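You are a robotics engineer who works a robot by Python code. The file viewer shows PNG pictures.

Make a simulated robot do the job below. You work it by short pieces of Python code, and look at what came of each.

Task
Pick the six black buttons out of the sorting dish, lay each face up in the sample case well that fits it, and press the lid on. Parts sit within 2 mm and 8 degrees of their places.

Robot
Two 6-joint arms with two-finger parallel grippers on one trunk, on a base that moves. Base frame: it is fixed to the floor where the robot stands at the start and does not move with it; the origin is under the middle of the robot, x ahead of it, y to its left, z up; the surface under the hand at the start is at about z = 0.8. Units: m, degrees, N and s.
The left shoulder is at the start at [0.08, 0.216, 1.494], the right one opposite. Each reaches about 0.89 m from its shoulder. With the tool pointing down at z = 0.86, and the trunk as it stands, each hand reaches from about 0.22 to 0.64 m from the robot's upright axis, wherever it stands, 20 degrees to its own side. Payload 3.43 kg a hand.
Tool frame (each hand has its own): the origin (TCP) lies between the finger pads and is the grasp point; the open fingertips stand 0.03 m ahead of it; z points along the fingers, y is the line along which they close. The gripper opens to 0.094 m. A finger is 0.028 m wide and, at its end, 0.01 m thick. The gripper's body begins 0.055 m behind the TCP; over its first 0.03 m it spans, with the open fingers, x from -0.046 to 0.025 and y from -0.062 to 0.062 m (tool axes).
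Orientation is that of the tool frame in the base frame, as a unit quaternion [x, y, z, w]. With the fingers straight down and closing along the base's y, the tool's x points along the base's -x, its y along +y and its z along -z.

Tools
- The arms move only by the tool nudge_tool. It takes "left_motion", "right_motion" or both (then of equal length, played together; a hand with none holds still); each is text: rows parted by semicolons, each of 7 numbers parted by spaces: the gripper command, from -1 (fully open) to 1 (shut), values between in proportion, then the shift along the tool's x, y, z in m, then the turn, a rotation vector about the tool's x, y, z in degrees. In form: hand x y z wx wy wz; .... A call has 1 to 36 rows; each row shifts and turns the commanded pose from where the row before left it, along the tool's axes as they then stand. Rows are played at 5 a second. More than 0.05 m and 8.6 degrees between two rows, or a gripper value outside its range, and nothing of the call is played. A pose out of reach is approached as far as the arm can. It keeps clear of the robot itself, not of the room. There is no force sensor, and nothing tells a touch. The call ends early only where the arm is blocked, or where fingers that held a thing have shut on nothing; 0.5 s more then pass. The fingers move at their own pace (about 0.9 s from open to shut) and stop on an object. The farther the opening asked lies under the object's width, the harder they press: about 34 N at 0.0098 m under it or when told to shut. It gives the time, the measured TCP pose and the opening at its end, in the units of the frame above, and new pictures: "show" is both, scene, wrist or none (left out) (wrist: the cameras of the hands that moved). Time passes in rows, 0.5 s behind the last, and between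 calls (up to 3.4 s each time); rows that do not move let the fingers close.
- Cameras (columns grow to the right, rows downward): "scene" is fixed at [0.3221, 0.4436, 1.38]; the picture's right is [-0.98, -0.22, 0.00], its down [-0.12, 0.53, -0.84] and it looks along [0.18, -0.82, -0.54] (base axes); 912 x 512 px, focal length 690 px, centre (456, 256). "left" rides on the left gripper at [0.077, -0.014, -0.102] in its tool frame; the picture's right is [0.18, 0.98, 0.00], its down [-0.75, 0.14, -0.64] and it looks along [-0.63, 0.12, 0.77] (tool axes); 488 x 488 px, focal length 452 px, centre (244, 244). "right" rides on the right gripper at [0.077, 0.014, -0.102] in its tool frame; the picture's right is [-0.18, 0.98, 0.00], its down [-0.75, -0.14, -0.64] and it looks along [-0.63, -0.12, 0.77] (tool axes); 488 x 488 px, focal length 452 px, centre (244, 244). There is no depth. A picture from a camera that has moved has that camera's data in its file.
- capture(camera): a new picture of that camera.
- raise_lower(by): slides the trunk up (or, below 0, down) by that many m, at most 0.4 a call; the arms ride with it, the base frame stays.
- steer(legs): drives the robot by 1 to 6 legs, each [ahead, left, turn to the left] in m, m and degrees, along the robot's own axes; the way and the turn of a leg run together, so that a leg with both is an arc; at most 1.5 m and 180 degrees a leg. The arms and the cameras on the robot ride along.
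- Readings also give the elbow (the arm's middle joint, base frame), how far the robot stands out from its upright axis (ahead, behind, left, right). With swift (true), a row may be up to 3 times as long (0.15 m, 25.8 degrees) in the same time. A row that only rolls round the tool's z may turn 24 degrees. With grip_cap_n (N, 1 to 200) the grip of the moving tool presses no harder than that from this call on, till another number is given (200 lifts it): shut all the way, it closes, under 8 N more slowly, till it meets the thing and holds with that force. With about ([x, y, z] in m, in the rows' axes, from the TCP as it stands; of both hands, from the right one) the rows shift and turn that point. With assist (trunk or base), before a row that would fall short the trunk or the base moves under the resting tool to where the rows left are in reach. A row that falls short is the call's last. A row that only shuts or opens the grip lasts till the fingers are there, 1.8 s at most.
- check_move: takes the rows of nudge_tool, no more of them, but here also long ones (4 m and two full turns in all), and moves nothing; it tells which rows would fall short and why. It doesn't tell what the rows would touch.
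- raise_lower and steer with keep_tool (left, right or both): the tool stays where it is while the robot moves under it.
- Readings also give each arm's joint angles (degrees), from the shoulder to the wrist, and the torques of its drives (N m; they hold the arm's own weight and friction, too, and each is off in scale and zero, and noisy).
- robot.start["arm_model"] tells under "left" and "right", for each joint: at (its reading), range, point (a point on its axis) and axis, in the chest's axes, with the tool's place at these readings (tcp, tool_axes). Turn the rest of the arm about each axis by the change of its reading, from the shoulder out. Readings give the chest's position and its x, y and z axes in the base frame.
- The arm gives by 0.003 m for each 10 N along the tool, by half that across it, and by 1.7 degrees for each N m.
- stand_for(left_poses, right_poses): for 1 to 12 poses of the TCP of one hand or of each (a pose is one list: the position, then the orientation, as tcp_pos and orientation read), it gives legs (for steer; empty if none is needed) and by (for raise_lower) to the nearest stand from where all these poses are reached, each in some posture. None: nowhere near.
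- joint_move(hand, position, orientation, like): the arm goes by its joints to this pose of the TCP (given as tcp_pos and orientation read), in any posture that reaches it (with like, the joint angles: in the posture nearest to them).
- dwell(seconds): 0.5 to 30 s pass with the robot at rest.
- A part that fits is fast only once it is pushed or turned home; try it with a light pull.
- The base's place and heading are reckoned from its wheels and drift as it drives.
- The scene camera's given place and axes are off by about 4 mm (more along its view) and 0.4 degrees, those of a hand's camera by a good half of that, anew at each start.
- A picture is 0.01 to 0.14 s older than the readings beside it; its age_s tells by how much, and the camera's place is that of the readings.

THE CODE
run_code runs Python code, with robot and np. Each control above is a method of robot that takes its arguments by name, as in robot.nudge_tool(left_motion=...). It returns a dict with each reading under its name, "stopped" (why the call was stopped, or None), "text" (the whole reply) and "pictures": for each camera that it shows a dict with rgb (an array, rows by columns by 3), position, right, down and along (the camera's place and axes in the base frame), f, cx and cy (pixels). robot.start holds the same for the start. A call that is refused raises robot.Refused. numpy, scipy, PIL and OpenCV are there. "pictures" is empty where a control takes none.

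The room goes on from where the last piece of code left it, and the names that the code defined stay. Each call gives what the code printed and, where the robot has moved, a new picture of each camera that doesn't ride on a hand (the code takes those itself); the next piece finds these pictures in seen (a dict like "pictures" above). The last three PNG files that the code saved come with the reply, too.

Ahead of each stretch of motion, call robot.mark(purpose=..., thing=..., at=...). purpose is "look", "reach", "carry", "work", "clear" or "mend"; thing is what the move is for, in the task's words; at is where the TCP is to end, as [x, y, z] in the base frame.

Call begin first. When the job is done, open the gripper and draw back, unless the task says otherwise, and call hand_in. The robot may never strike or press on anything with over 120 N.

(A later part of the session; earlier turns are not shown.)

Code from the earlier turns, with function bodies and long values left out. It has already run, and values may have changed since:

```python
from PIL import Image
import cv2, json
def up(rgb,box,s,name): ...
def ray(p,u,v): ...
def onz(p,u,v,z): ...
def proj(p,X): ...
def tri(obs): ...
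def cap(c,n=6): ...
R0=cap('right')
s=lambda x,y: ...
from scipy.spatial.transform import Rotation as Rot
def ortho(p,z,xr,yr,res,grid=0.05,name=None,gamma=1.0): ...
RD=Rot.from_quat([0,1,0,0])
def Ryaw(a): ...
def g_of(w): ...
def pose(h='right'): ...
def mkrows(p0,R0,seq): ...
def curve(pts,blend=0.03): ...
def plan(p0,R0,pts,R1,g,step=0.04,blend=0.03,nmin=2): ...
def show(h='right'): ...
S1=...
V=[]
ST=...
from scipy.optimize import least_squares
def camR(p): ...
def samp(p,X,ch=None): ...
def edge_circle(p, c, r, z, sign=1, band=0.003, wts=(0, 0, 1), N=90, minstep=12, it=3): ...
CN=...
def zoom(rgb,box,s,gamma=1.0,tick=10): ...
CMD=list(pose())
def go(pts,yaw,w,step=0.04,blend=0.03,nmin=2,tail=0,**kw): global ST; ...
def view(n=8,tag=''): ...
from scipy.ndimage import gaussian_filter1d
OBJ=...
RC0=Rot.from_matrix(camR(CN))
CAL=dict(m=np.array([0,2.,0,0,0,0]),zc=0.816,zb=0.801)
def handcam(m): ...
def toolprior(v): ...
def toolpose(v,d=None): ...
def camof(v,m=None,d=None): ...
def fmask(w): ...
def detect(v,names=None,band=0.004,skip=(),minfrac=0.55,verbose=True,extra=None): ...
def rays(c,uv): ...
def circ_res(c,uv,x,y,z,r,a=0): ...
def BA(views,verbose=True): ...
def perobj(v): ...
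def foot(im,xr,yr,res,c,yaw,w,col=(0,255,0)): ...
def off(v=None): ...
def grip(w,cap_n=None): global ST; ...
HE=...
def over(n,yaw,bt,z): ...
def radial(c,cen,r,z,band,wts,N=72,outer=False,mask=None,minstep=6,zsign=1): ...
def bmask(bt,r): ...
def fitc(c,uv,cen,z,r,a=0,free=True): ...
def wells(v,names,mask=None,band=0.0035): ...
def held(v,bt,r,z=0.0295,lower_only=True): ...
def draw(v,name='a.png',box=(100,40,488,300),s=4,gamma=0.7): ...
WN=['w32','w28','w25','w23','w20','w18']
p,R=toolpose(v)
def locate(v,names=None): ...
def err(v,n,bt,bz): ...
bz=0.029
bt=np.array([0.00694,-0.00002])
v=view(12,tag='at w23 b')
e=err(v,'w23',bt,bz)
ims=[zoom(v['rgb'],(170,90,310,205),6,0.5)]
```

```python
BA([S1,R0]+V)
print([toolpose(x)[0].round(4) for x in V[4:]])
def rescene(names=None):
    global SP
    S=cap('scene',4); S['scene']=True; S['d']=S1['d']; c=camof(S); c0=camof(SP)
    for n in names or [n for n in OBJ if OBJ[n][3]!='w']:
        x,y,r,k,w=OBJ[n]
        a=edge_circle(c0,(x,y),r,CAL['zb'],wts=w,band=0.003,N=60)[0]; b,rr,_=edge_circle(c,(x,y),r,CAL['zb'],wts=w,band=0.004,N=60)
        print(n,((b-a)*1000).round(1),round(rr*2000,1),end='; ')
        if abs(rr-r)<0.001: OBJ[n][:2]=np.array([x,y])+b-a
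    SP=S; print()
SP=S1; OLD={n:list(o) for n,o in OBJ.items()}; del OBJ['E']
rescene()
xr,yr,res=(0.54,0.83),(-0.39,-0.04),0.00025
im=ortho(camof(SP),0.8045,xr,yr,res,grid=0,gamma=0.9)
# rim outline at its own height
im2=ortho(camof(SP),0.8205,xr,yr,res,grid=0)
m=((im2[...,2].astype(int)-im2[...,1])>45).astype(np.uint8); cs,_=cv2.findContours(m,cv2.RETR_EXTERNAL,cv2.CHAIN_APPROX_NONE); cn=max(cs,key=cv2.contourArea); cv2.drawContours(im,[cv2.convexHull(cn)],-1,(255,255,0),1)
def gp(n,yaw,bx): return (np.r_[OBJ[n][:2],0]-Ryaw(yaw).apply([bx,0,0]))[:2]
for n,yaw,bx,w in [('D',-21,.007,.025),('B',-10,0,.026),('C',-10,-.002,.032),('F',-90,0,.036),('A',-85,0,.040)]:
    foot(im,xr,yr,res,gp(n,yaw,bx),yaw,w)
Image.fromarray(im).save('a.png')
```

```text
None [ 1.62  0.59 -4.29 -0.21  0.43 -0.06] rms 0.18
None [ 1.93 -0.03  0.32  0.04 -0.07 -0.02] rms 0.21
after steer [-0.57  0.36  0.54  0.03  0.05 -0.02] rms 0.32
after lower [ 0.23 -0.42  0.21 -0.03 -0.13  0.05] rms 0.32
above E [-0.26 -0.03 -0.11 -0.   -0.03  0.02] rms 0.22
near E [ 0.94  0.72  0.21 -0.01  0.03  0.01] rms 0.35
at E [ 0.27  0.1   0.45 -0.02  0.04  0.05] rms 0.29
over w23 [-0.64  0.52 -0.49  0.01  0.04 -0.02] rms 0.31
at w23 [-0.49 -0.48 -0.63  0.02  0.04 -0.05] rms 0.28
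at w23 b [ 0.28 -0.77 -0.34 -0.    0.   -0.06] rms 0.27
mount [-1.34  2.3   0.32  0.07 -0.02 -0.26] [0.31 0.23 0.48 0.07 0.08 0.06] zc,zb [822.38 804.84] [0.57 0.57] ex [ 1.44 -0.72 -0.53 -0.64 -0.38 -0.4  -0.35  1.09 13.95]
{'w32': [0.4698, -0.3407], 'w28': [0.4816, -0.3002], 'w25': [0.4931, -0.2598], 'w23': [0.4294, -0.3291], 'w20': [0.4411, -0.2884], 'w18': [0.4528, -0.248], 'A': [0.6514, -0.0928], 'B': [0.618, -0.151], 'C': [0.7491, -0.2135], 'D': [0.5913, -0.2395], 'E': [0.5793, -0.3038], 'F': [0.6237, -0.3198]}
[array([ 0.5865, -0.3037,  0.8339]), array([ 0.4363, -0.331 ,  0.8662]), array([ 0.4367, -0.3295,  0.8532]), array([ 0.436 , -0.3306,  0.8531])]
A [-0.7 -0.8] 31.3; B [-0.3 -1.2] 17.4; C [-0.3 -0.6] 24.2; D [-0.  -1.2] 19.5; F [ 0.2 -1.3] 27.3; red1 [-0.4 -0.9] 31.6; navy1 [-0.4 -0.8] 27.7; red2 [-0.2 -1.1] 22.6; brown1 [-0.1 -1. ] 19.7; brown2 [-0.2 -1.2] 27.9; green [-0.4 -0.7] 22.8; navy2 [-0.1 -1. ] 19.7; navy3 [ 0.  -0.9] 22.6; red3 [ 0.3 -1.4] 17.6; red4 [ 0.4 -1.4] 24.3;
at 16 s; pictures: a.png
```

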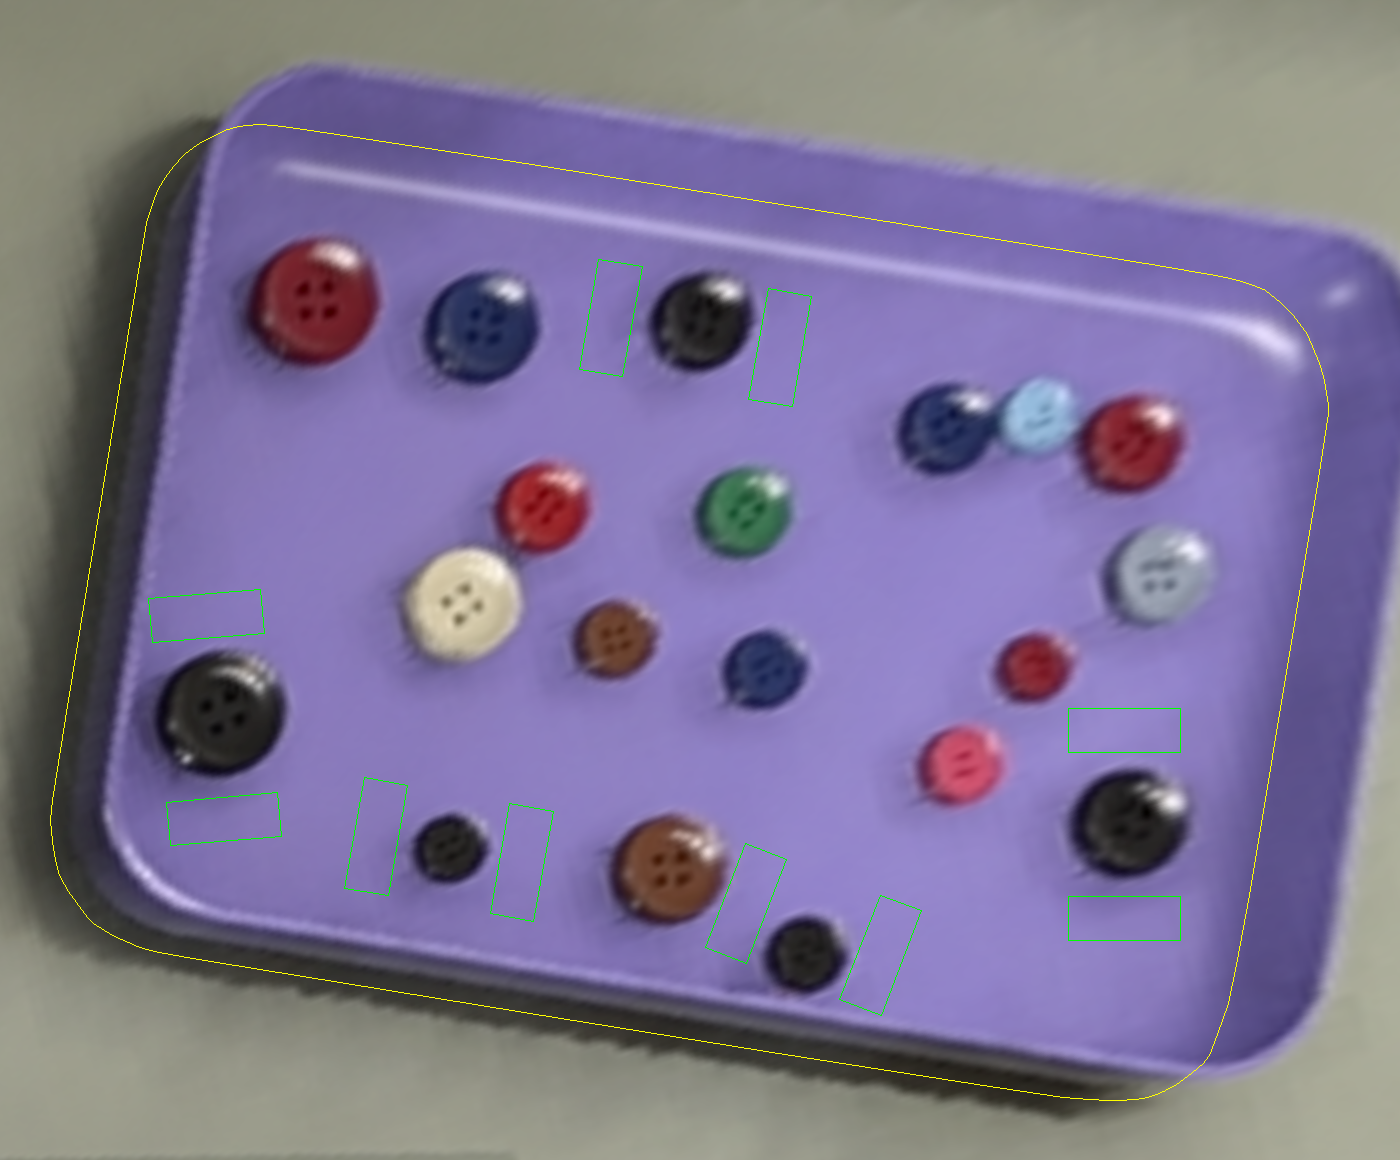

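```python
ZG=0.8344; ZR=0.8535
def seebtn(v,n):
    x,y,r,k,w=OBJ[n]; z=CAL['zb']+(r-0.0115)*0.12; c=camof(v); M=fmask(v['w']); cen=np.array([x,y])
    for b in (0.004,0.0015):
        uv=radial(c,cen,r,z,b,w,mask=M,minstep=4); q,ok=fitc(c,uv,cen,z,r-.0002,r*0.13); cen=q[:2]
    print(n,'seen',((cen-[x,y])*1000).round(2),'d',round(q[2]*2000,2),ok.sum(),len(uv)); v.setdefault('obs',{})[n]=uv[ok]
    return np.r_[cen,z]
def approach(n,yaw,bx,w,thing,zs=0.844):
    g=gp(n,yaw,bx); p=CMD[0].copy()
    robot.mark(purpose='reach',thing=thing,at=[float(g[0]),float(g[1]),ZG])
    w0=ST['right_grip_width']
    go([(p[0],p[1],0.882),(g[0],g[1],0.882),(g[0],g[1],zs)],yaw,lambda t:g_of(w0 if t<0.3 else w),blend=0.02)
    v=view(12,tag='near '+n); X=seebtn(v,n); p,R=toolpose(v)
    print('button in tool mm',(R.inv().apply(X-p)*1000).round(2),'off',(off(v)*1000).round(2))
    draw(v,box=(60,30,440,310),s=3); return v,X
v,X=approach('D',-21,0.007,0.0238,'20 mm black button')
try: Xb=seebtn(v,'brown2'); p,R=toolpose(v); print(R.inv().apply(Xb-X)*1000)
except Exception as e: print(e)
```

```text
t 18.9 stopped None tcp [ 0.5985 -0.2452  0.8452] rot [ -0.23   0.23 -20.98] w 0.0237 
  q [4.3, 3.4, 0.0, 98.0, -0.1, -101.6, 16.7] tau [0.0, 8.12, 0.06, 7.51, 0.03, -0.08, -0.03] chest [0.1427, -0.0, 1.3836]
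  rows 9 meas-cmd mm [ 0.7 -2.   1.2]
view 8 near D
D seen [ 0.74 -0.85] d 19.52 64 64
button in tool mm [ 7.09  0.29 41.2 ] off [ 0.92 -1.08  1.83]
brown2 seen [ 1.12 -0.37] d 27.74 43 44
[-7.1212969  40.53793274 -0.64132466]
at 19 s; pictures: scene, a.png
```

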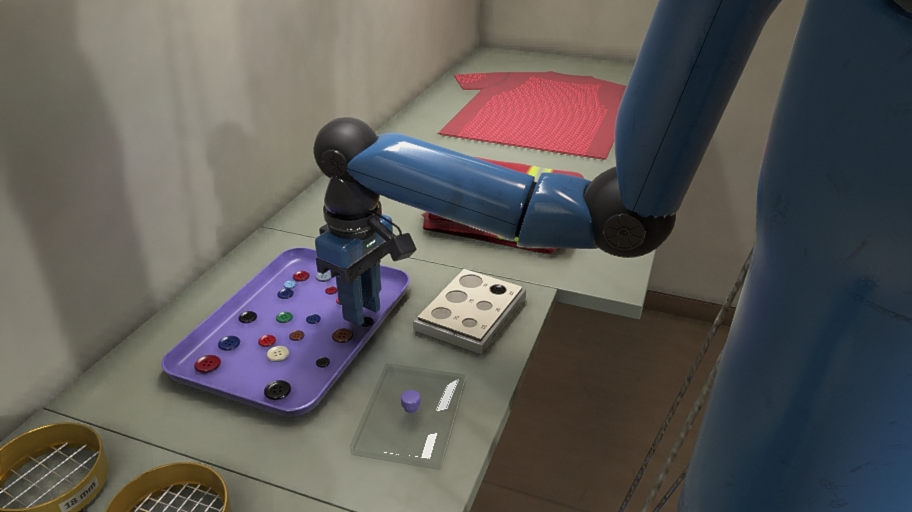

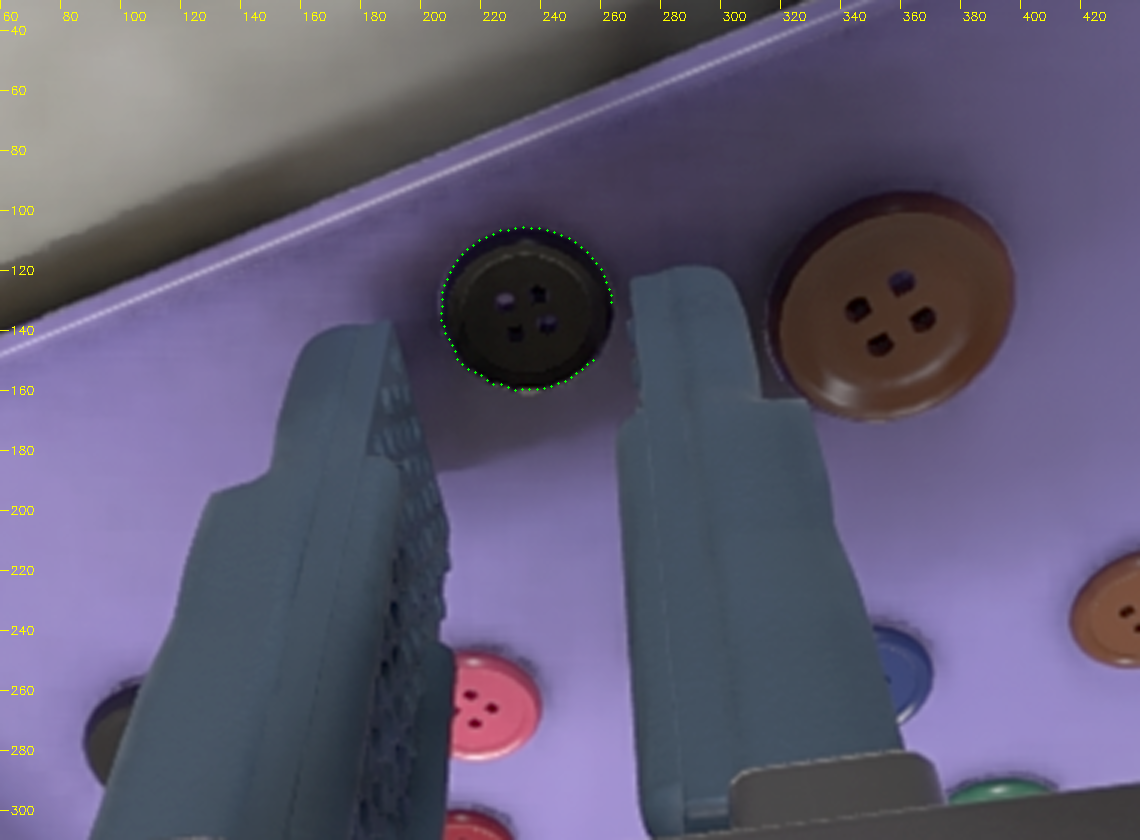

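```python
AM=robot.start['arm_model']['right']
def fk(q,chest):
    p=np.array(AM['tcp'],float)
    for i in range(6,-1,-1):
        ax=np.array(AM['axis'][i]); 
        if not ax.any(): continue
        o=np.array(AM['point'][i]); p=o+Rot.from_rotvec(ax*np.radians(q[i]-AM['at'][i])).apply(p-o)
    return p+chest
for x in V[2:]:
    Rc=Rot.from_matrix(camR(x))*RC0.inv(); pc=x['position']-Rc.apply(CN['position']); c=x['cmd'][0]
    print(x['tag'],'fk',((fk(x['q'],x['chest'])-c)*1000).round(1),'tcp',((x['tcp']-c)*1000).round(1),'cam',((pc-c)*1000).round(1),'BA',((toolpose(x)[0]-c)*1000).round(1))
for n in ('navy2','brown1'):
    try: seebtn(v,n)
    except Exception as e: print(n,e)
```

```text
above E fk [0.3 0.5 0.9] tcp [1.  0.2 0. ] cam [1.6 1.3 1.5] BA [1.  0.7 0.7]
near E fk [ 0.5 -0.2  1.1] tcp [-0.3 -1.3 -0.1] cam [-0.4 -0.3  0.2] BA [ 0.6 -0.1  0.2]
at E fk [0.3 0.3 1.5] tcp [0.8 0.  0.3] cam [0.1 0.4 0.6] BA [0.7 0.3 0.9]
over w23 fk [ 0.3 -0.1  1.2] tcp [ 0.2 -2.   0.8] cam [1.6 0.  0.6] BA [ 0.3 -0.5  0.2]
at w23 fk [1.  0.6 0.8] tcp [0.5 0.6 1. ] cam [ 1.5  1.1 -0.2] BA [ 0.5  0.3 -0.2]
at w23 b fk [-0.4  0.4  0.4] tcp [-0.7 -0.2 -0.5] cam [0.3 1.9 0.6] BA [ 0.1  0.1 -0.3]
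near D fk [ 0.  -0.8  1.8] tcp [ 0.7 -2.   1.2] cam [ 1.1 -0.2  2.5] BA [ 0.9 -1.1  1.8]
navy2 seen [0. 0.] d 19.6 0 0
brown1 seen [ 1.71 -0.68] d 19.85 61 72
at 19 s; pictures: none, as the robot has not moved
```

```python
def zest(v):
    Rc=Rot.from_matrix(camR(v))*RC0.inv(); pc=v['position']-Rc.apply(CN['position'])
    return 0.5*(fk(v['q'],v['chest'])[2]-0.0007)+0.25*v['tcp'][2]+0.25*(pc[2]-0.0002)
_tp=toolprior
def toolprior(v):
    p,R=_tp(v)
    if 'q' in v: p=p.copy(); p[2]=zest(v); p[:2]=0.6*p[:2]+0.4*fk(v['q'],v['chest'])[:2]
    return p,R
def descend(v,n,yaw,bx,w,zc=0.8339):
    v.pop('prior',None); X=seebtn(v,n); p,R=toolpose(v); d=X-R.apply([bx,0,0])-p
    go([(CMD[0][0]+d[0],CMD[0][1]+d[1],zc)],yaw,w,step=0.01)
    v=view(12,tag='at '+n); X=seebtn(v,n); p,R=toolpose(v); b=R.inv().apply(X-p)
    print('tcp',p.round(4),'button in tool mm',(b*1000).round(2),'off',(off(v)*1000).round(2))
    return v,b
v,b=descend(v,'D',-21,0.007,0.0238)
ims=[zoom(v['rgb'],(150,80,350,220),4,0.6)]
if toolpose(v)[0][2]<0.8350:
    grip(0,12); HB=cap('right',12); HB['w']=ST['right_grip_width']; ims.append(zoom(HB['rgb'],(150,80,350,220),4,0.6)); bz=b[2]; bt=held(HB,b,0.010,bz)
Image.fromarray(np.hstack(ims)).save('a.png')
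```

```text
D seen [ 0.2  -0.63] d 19.46 64 64
t 19.5 stopped None tcp [ 0.598  -0.2443  0.8342] rot [ -0.23   0.23 -20.98] w 0.0237 
  q [4.2, 3.3, 0.0, 96.2, -0.1, -99.8, 16.8] tau [0.84, 8.97, 0.25, 7.52, 0.03, 0.04, -0.12] chest [0.1427, -0.0, 1.3836]
  rows 2 meas-cmd mm [ 0.6 -1.4  0.3]
view 9 at D
D seen [-0.43 -0.94] d 19.35 54 54
tcp [ 0.5978 -0.2439  0.8342] button in tool mm [ 7.17 -0.25 29.54] off [ 0.35 -1.01  0.28]
t 20.7 stopped None tcp [ 0.5977 -0.2444  0.8351] rot [  0.12   0.   -20.98] w 0.0192 
  q [4.3, 3.0, 0.0, 96.5, 0.0, -99.5, 16.7] tau [0.54, 9.2, -0.07, 6.94, 0.04, 0.05, -0.02] chest [0.1427, -0.0, 1.3836]
  meas-cmd mm [ 0.3 -1.5  1.2]
held [6.41 0.   9.69] 39 39
at 21 s; pictures: scene, a.png
```

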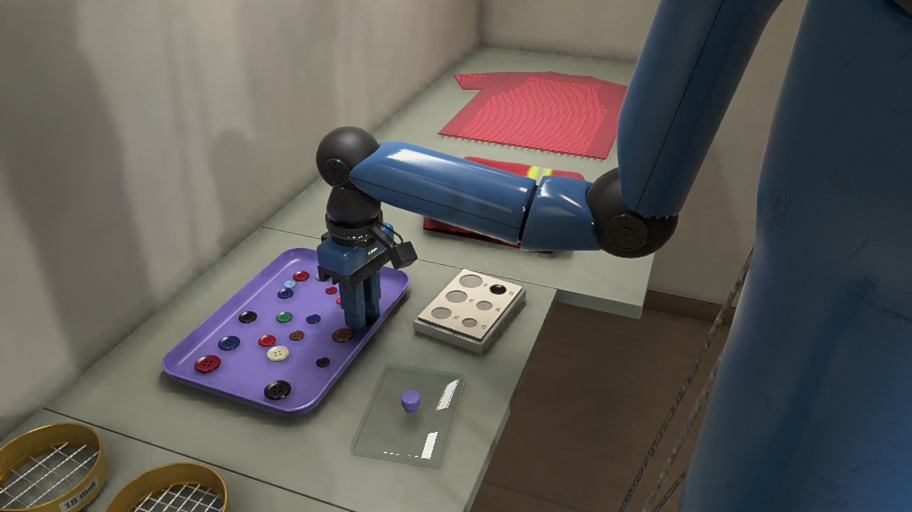

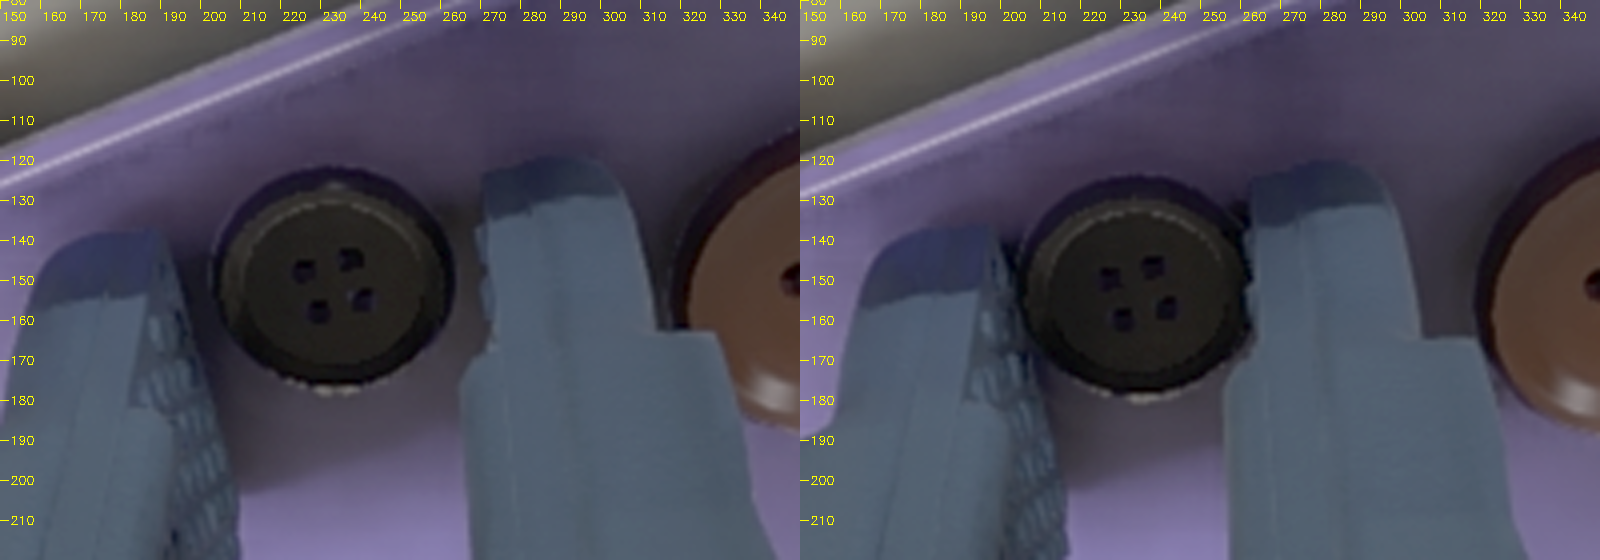

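```python
FREE=['w32','w28','w25','w20','w18']
def carry(n,yaw,r,thing,zs=0.864,zt=0.885):
    global bt
    tgt=over(n,yaw,bt,zs); p=CMD[0].copy()
    robot.mark(purpose='carry',thing=thing,at=[float(tgt[0]),float(tgt[1]),ZR])
    go([(p[0],p[1],zt),(tgt[0],tgt[1],zt),tgt],yaw,0,blend=0.025,tail=1)
    v=view(16,tag='over '+n); bt=held(v,bt,r,bz); wells(v,FREE,bmask(bt,r)); locate(v); wells(v,FREE,bmask(bt,r),0.002); locate(v); e=err(v,n,bt,bz); draw(v,box=(0,20,488,320),s=3); return v,e
v,e=carry('w20',-16,0.010,'20 mm black button to its well')
```

```text
t 22.9 stopped None tcp [ 0.4468 -0.2916  0.8647] rot [ -0.11   0.23 -16.1 ] w 0.0189 
  q [18.3, -18.5, 0.0, 122.8, -0.1, -104.4, -2.3] tau [0.29, 1.9, 0.0, 7.43, 0.02, -0.01, -0.04] chest [0.1435, -0.0011, 1.3846]
  rows 10 meas-cmd mm [-0.5 -1.4  0.7]
view 10 over w20
held [6.23 0.03 9.66] 40 40
    w28 [ 0.71 -1.42] d 30.2 20 20
    w25 [ 0.94 -0.65] d 27.2 23 29
    w20 [ 0.37 -1.21] d 22.2 24 28
    w18 [ 0.59 -0.78] d 20.51 54 61
locate [-0.07  0.89 -1.16 -0.01 -0.01 -0.05] rms 0.28
    w28 [-0.13 -0.01] d 30.2 20 20
    w25 [0.   0.09] d 27.2 23 29
    w20 [-0.07 -0.06] d 22.2 24 28
    w18 [-0.03  0.04] d 20.35 54 61
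locate [-0.08  0.89 -1.14 -0.02 -0.01 -0.05] rms 0.29
tcp [ 0.4473 -0.2905  0.8644] off [ 0.04 -0.33  0.4 ] button-well mm [ 0.11 -0.39 12.5 ]
at 23 s; pictures: scene, a.png
```

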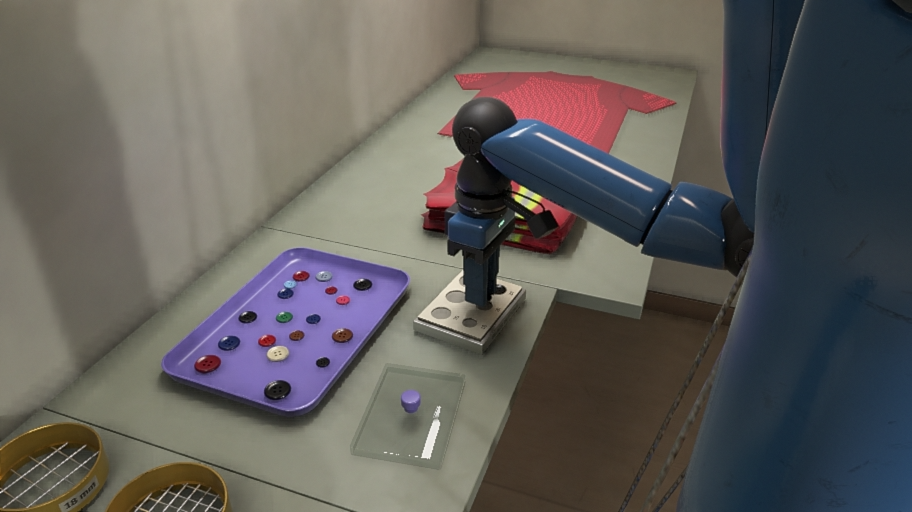

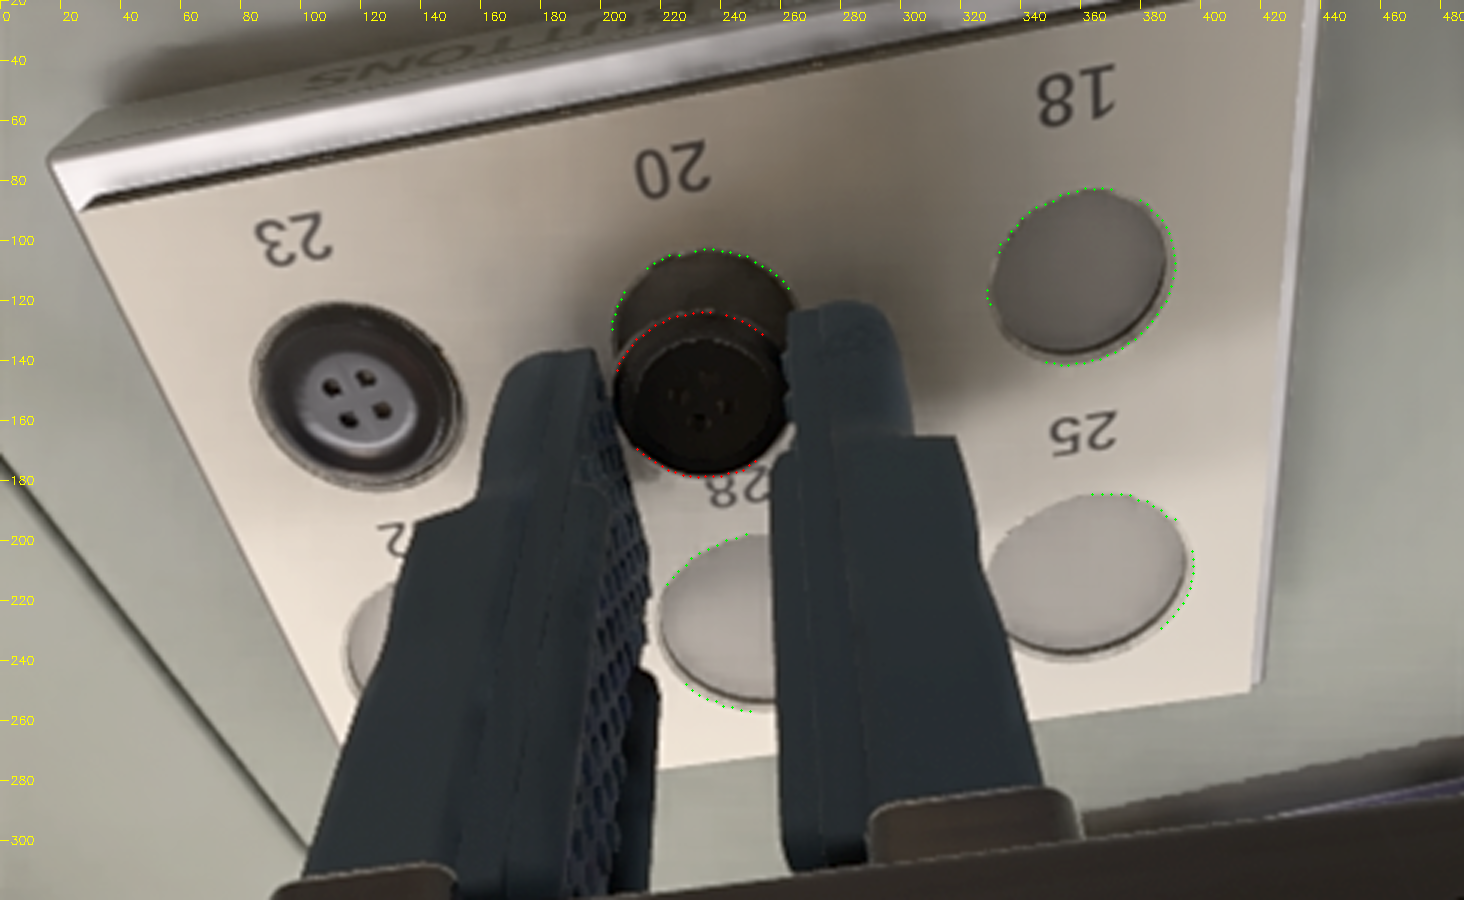

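```python
def lower(v,e,n,yaw,r,thing,zr=0.8538):
    d=-(e-0.6*off(v))
    go([(CMD[0][0]+d[0],CMD[0][1]+d[1],zr)],yaw,0,step=0.01)
    return finish(n,yaw,r,thing)
def finish(n,yaw,r,thing):
    v=view(12,tag='at '+n); M=bmask(bt,r-0.0003); wells(v,FREE,M,0.003); locate(v); wells(v,FREE,M,0.002); locate(v); e=err(v,n,bt,bz)
    box=(160,90,320,235); ims=[zoom(v['rgb'],box,5,0.5)]
    if np.hypot(*e[:2])<0.00065:
        robot.mark(purpose='clear',thing=thing,at=[float(x) for x in CMD[0]])
        grip(2*r+0.004); h=cap('right',8); ims.append(zoom(h['rgb'],box,5,0.5)); FREE.remove(n)
    Image.fromarray(np.hstack(ims)).save('b.png'); return v,e
v,e=lower(v,e,'w20',-16,0.010,'20 mm black button')
```

```text
t 23.7 stopped None tcp [ 0.4474 -0.291   0.8542] rot [ -0.23   0.11 -16.1 ] w 0.0189 
  q [18.2, -18.7, 0.0, 121.1, -0.2, -102.4, -2.2] tau [0.28, 1.66, -0.13, 7.17, 0.0, 0.06, -0.04] chest [0.143, -0.001, 1.3846]
  rows 2 meas-cmd mm [ 0.2 -1.   0.4]
view 11 at w20
    w28 [ 1.05 -0.85] d 30.2 18 18
    w25 [1.45 0.05] d 27.2 25 30
    w20 [ 0.7  -0.77] d 22.2 19 21
    w18 [ 1.09 -0.03] d 20.35 51 55
locate [-0.4   0.24 -1.23 -0.05 -0.02 -0.02] rms 0.43
    w28 [-0.21 -0.08] d 30.2 18 18
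    w25 [-0.    0.14] d 27.2 24 29
    w20 [-0.16 -0.18] d 22.2 18 20
    w18 [-0.    0.11] d 20.18 51 55
locate [-0.41  0.21 -1.18 -0.04 -0.    0.  ] rms 0.4
tcp [ 0.4469 -0.2907  0.8543] off [-0.24 -0.67  0.45] button-well mm [-0.22 -0.59  2.34]
t 24.2 stopped None tcp [ 0.4474 -0.2909  0.8539] rot [ -0.23   0.11 -16.1 ] w 0.0237 
  q [18.2, -18.7, 0.0, 121.0, -0.2, -102.4, -2.2] tau [0.59, 2.34, 0.31, 7.43, 0.0, -0.01, -0.07] chest [0.1431, -0.001, 1.3846]
  meas-cmd mm [ 0.2 -0.9  0.1]
at 24 s; pictures: scene, b.png
```

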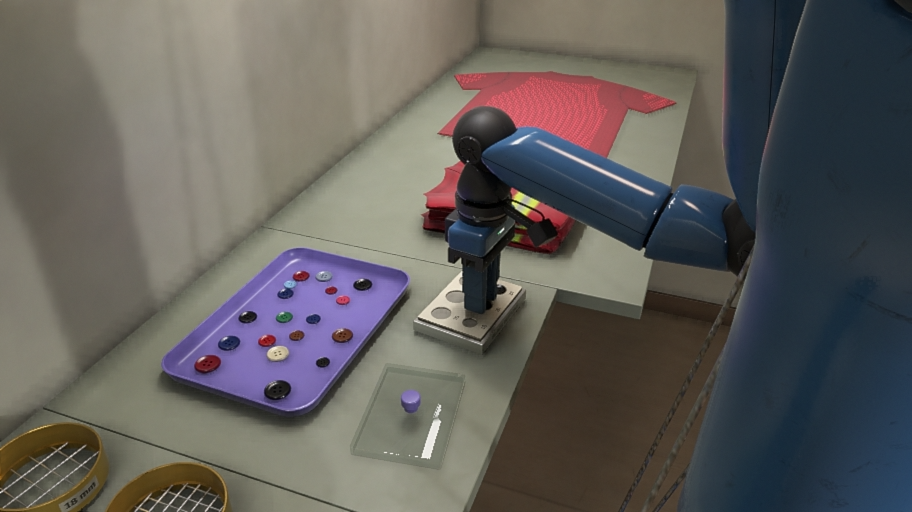

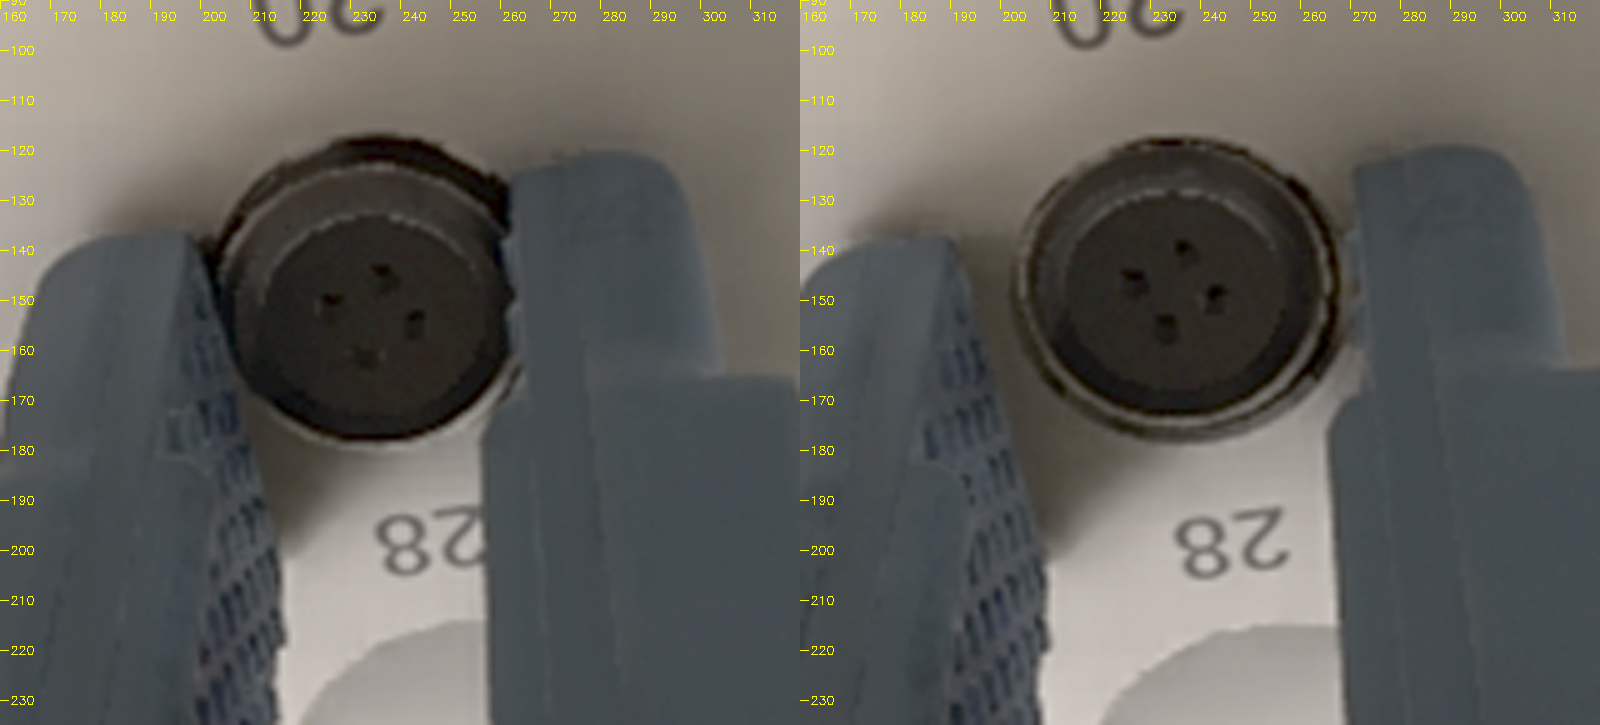

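```python
del OBJ['D']; rescene(['A','B','C','F','brown1','brown2','green','navy1','red1','red2'])
v,X=approach('B',-12,0.002,0.024,'18 mm black button')
Image.fromarray(zoom(v['rgb'],(180,95,290,195),8,0.5)).save('b.png')
```

```text
A [-0.  0.] 31.3; B [ 0. -0.] 17.4; C [-0. -0.] 24.2; F [ 0. -0.] 27.3; brown1 [ 0. -0.] 19.8; brown2 [0. 0.] 27.8; green [-0.  0.] 22.7; navy1 [ 0. -0.] 27.7; red1 [ 0. -0.] 31.6; red2 [ 0.  -0.1] 22.6; 
t 26.9 stopped None tcp [ 0.6187 -0.1525  0.8448] rot [ -0.11   0.23 -12.17] w 0.0237 
  q [-9.1, 7.4, 0.0, 93.1, -0.1, -100.7, 21.3] tau [0.52, 10.44, -0.08, 7.06, 0.04, 0.11, -0.09] chest [0.143, -0.0009, 1.3846]
  rows 11 meas-cmd mm [-0.9  0.1  0.8]
view 12 near B
B seen [-0.04 -1.08] d 17.32 56 63
button in tool mm [ 1.42 -0.9  40.65] off [-0.26  0.03  1.19]
at 27 s; pictures: scene, a.png, b.png
```

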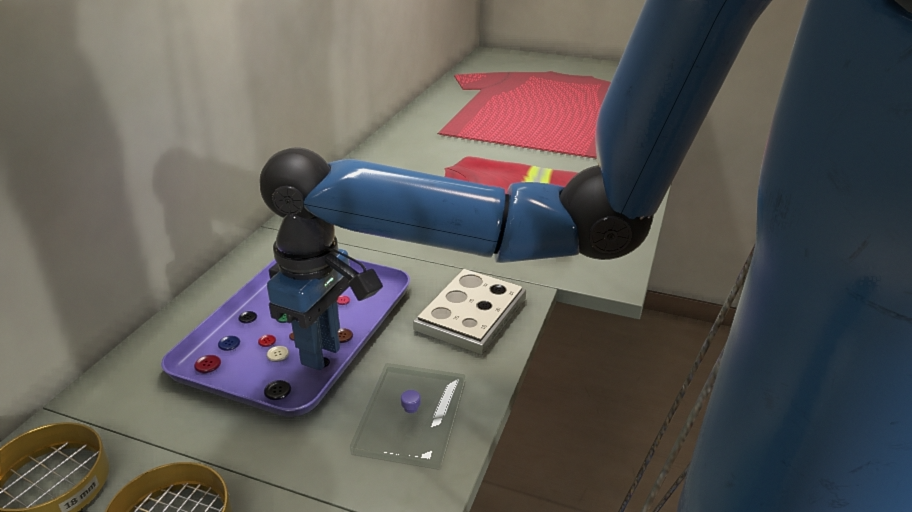

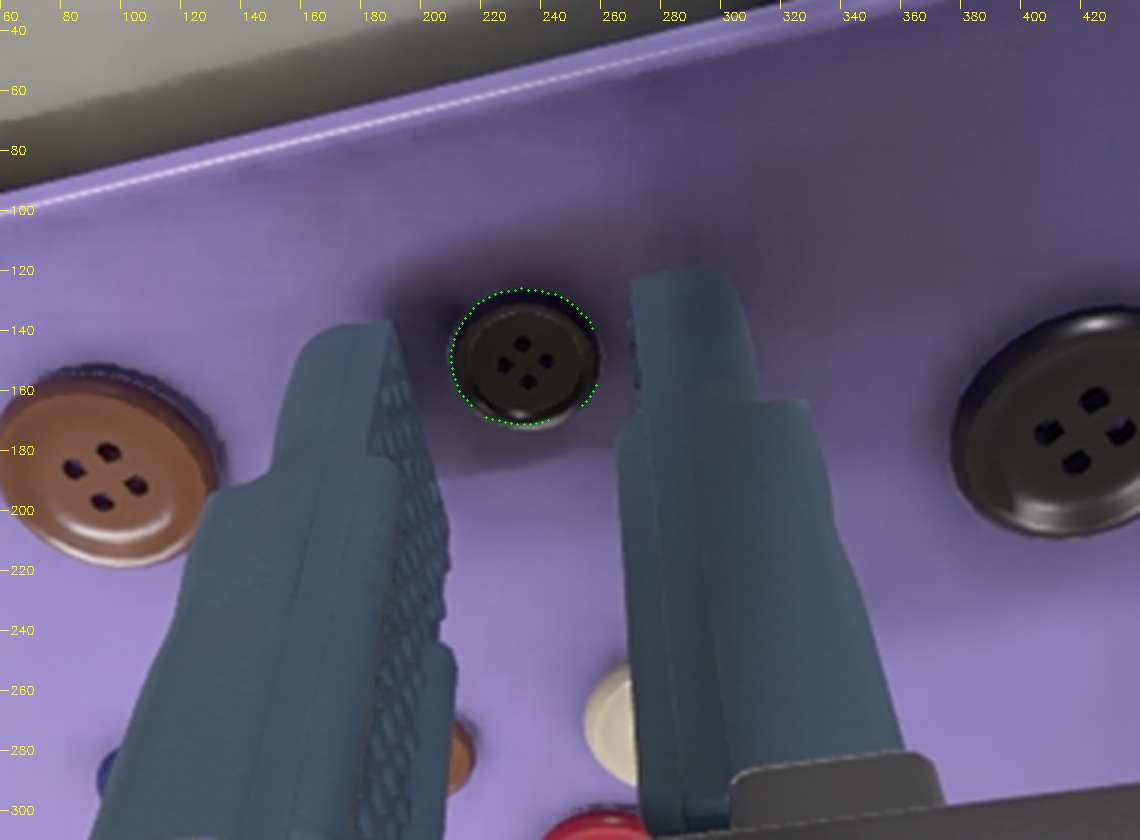

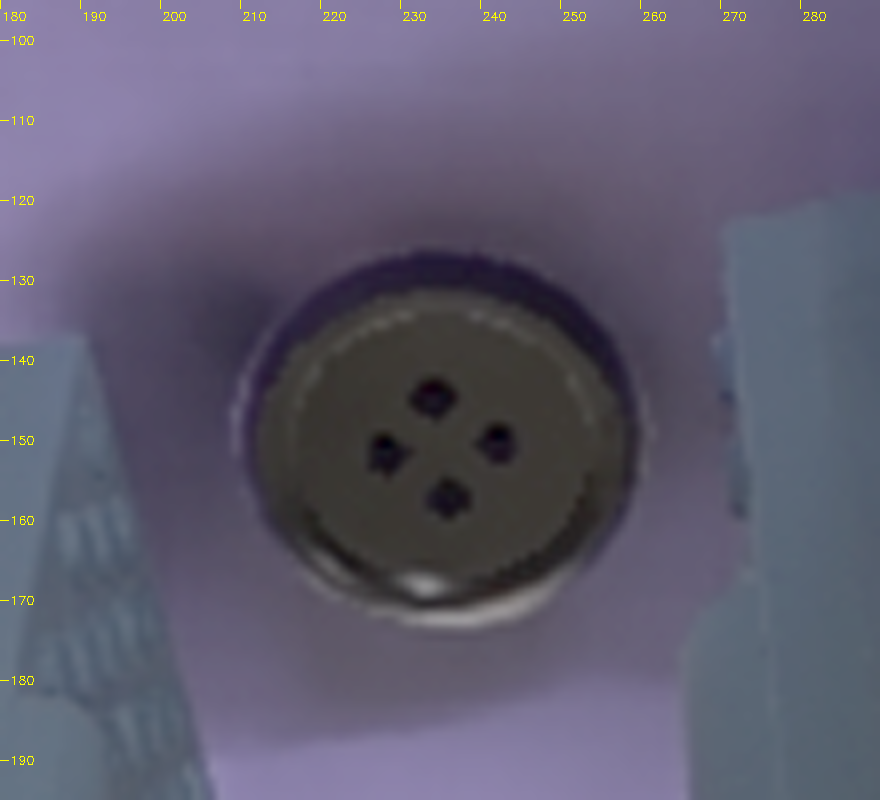

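```python
def take(v,n,yaw,bx,w,zc,force=12):
    global bt,bz,HB
    r=OBJ[n][2]
    v,b=descend(v,n,yaw,bx,w,zc)
    box=(135,90,335,240); ims=[zoom(v['rgb'],box,4,0.6)]; ok=False
    if toolpose(v)[0][2]<0.8350+(r-0.01)*0.12 and abs(b[1])<0.0015:
        grip(0,force); HB=cap('right',12); HB['w']=ST['right_grip_width']; ims.append(zoom(HB['rgb'],box,4,0.6)); bz=b[2]; bt=held(HB,b,r,bz)
        ok=abs(HB['w']-(2*r-0.0008))<0.0007
    Image.fromarray(np.hstack(ims)).save('c.png'); return ok
ok=take(v,'B',-12,0.0014,0.024,0.8335)
if ok: v,e=carry('w18',-14,0.009,'18 mm black button to its well')
```

```text
B seen [-0.04 -1.08] d 17.32 56 63
t 27.6 stopped None tcp [ 0.6179 -0.1541  0.835 ] rot [ -0.11   0.23 -12.17] w 0.0237 
  q [-9.0, 7.2, 0.0, 91.4, -0.1, -98.8, 21.2] tau [0.55, 9.36, 0.07, 7.45, 0.01, 0.05, -0.07] chest [0.1433, -0.0009, 1.3846]
  rows 2 meas-cmd mm [-1.4 -0.5  1.5]
view 13 at B
B seen [-0.05 -1.26] d 17.17 39 47
tcp [ 0.6188 -0.1537  0.8349] button in tool mm [ 1.13  0.1  30.35] off [-0.44 -0.14  1.39]
at 28 s; pictures: scene, c.png
```

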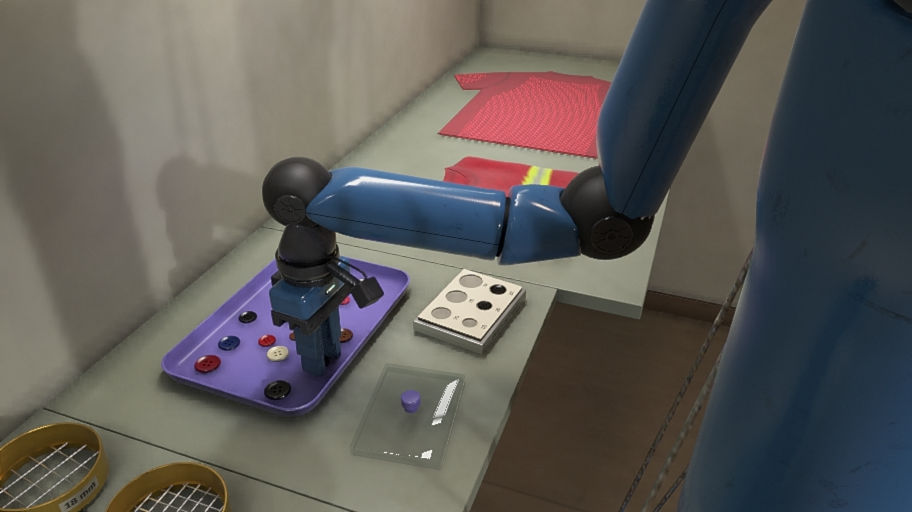

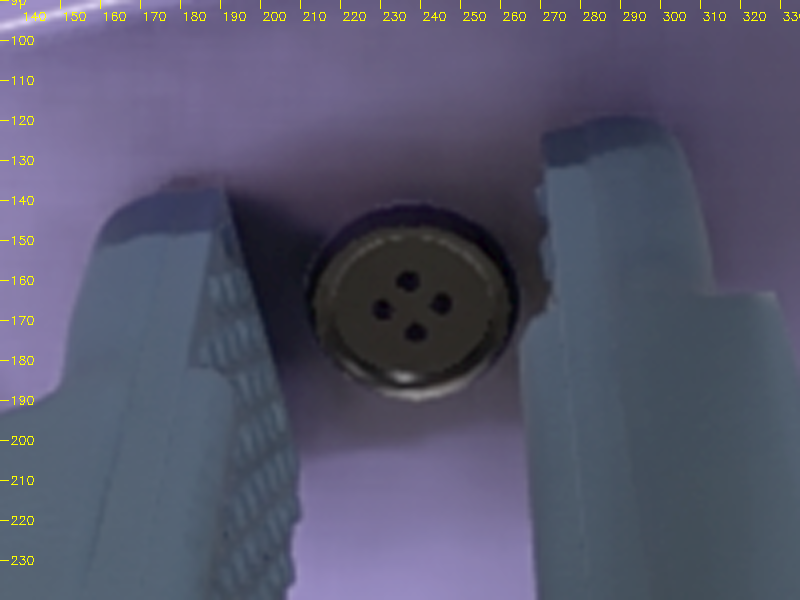

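```python
for x in V[12:14]:
    x['d']=np.zeros(6)
    a=seebtn(x,'A'); b_=seebtn(x,'brown2'); c_=seebtn(x,'B')
    D0=np.linalg.norm(np.array(OBJ['A'][:2])-OBJ['brown2'][:2]); D1=np.linalg.norm((a-b_)[:2]); h=camof(x)['position'][2]-CAL['zb']
    print(D0,D1,'z corr mm',(D0/D1-1)*h*1000, toolpose(x)[0])
for x,n1,n2,O in [(V[8],'D','brown2',None),(V[9],'D','brown2',None)]:
    pass
draw(V[13],box=(0,20,488,320),s=3)
```

```text
A seen [ 0.42 -1.33] d 31.4 72 72
brown2 seen [ 0.43 -0.34] d 29.53 30 36
B seen [-0.04 -1.08] d 17.32 56 63
0.11864430357732367 0.11770790143662177 z corr mm 1.1313260192946557 [ 0.61938189 -0.15255027  0.84518794]
A seen [ 0.71 -1.16] d 31.53 68 68
brown2 seen [ 0.41 -0.8 ] d 29.38 28 33
B seen [-0.05 -1.26] d 17.17 39 47
0.11864430357732367 0.11840305300496934 z corr mm 0.2688085128604722 [ 0.6188364  -0.15370682  0.83489175]
at 28 s; pictures: a.png
```

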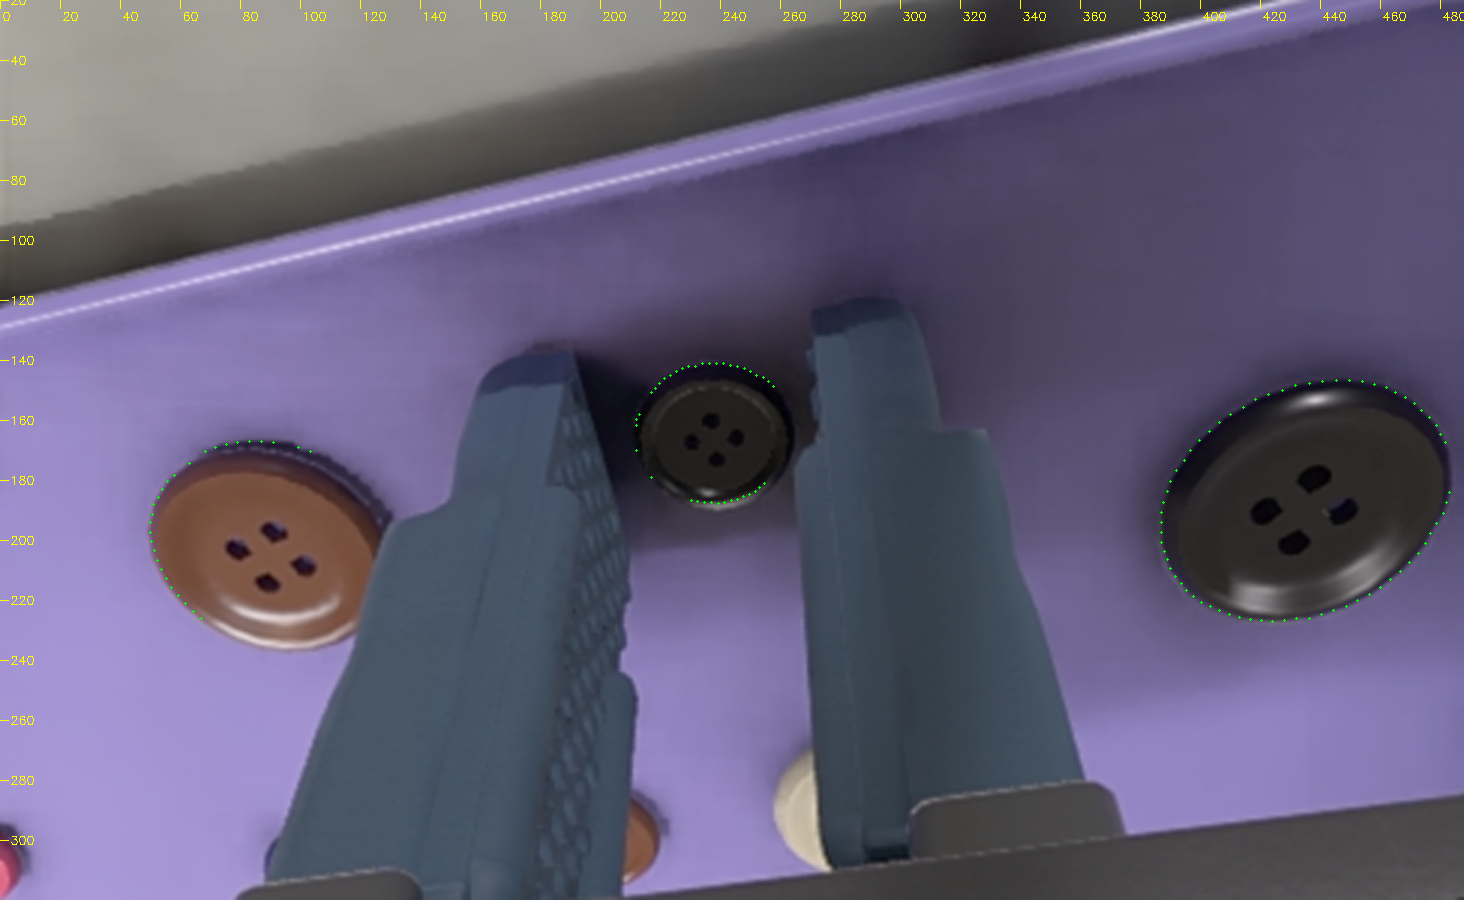

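```python
def patch(x,c,z,half=0.008,res=0.0001):
    return ortho(camof(x),z,(c[0]-half,c[0]+half),(c[1]-half,c[1]+half),res,grid=0)[...,0].astype(np.float32)
def shift(x1,x2,c,z):
    a=patch(x1,c,z,0.0065); b=patch(x2,c,z,0.0095); m=cv2.matchTemplate(b,a,cv2.TM_CCOEFF_NORMED); _,mx,_,l=cv2.minMaxLoc(m)
    return -np.array([l[1]-30,l[0]-30])*0.1,round(mx,2)
sh={n:shift(V[12],V[13],OBJ[n][:2],0.806) for n in ('A','brown2','B')}; print(sh)
u=np.array(OBJ['A'][:2])-OBJ['brown2'][:2]; L=np.linalg.norm(u); u/=L
dz=-((sh['A'][0]-sh['brown2'][0])@u)/(L*1000)*131
print('sank mm',(toolpose(V[12])[0][2]-toolpose(V[13])[0][2])*1000-dz,'commanded 10.5')
```

```text
{'A': (array([0.3, 0.2]), 0.97), 'brown2': (array([ 0.1, -0.4]), 0.99), 'B': (array([ 0.2, -0.1]), 0.93)}
sank mm 10.994468997796096 commanded 10.5
at 28 s; pictures: none, as the robot has not moved
```

```python
ST=robot.nudge_tool(right_motion="%.4f 0 0 0.0006 0 0 0; 1 0 0 0 0 0 0"%g_of(0.024),grip_cap_n=12); CMD[0]=CMD[0]+[0,0,-0.0006]; show()
HB=cap('right',12); HB['w']=ST['right_grip_width']; bz=0.0295; bt=held(HB,(0.0011,0),0.009,bz)
Image.fromarray(zoom(HB['rgb'],(135,90,335,240),4,0.6)).save('c.png')
if abs(HB['w']-0.0172)<0.0007: v,e=carry('w18',-14,0.009,'18 mm black button to its well')
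```

```text
t 29.2 stopped None tcp [ 0.6182 -0.154   0.8346] rot [ -0.11   0.23 -12.17] w 0.0169 
  q [-9.0, 7.3, 0.0, 91.2, -0.1, -98.8, 21.2] tau [0.33, 10.14, 0.18, 6.95, 0.03, 0.03, -0.05] chest [0.1432, -0.001, 1.3846]
held [0.33 2.73 9.03] 11 26
t 31.5 stopped None tcp [ 0.4514 -0.2522  0.8645] rot [  0.     0.23 -13.67] w 0.0169 
  q [9.0, -19.2, 0.0, 123.2, 0.1, -104.2, 4.7] tau [-0.17, 1.96, 0.14, 7.44, -0.05, -0.04, 0.0] chest [0.1433, -0.001, 1.3846]
  rows 11 meas-cmd mm [-1.  -1.5  0.5]
view 14 over w18
held [ 1.07 -0.11  8.77] 31 32
    w32 [ 1.07 -1.52] d 34.71 38 40
    w25 [ 1.3  -0.96] d 27.2 19 19
locate [-0.21  0.32 -1.37  0.04  0.03  0.04] rms 0.29
    w32 [0.01 0.06] d 34.32 38 40
    w25 [ 0.07 -0.  ] d 27.2 19 19
locate [-0.21  0.31 -1.39  0.04  0.03  0.04] rms 0.28
tcp [ 0.4518 -0.2519  0.8636] off [-0.58 -1.18 -0.37] button-well mm [-2.13 -3.69 11.76]
at 32 s; pictures: scene, c.png, a.png
```

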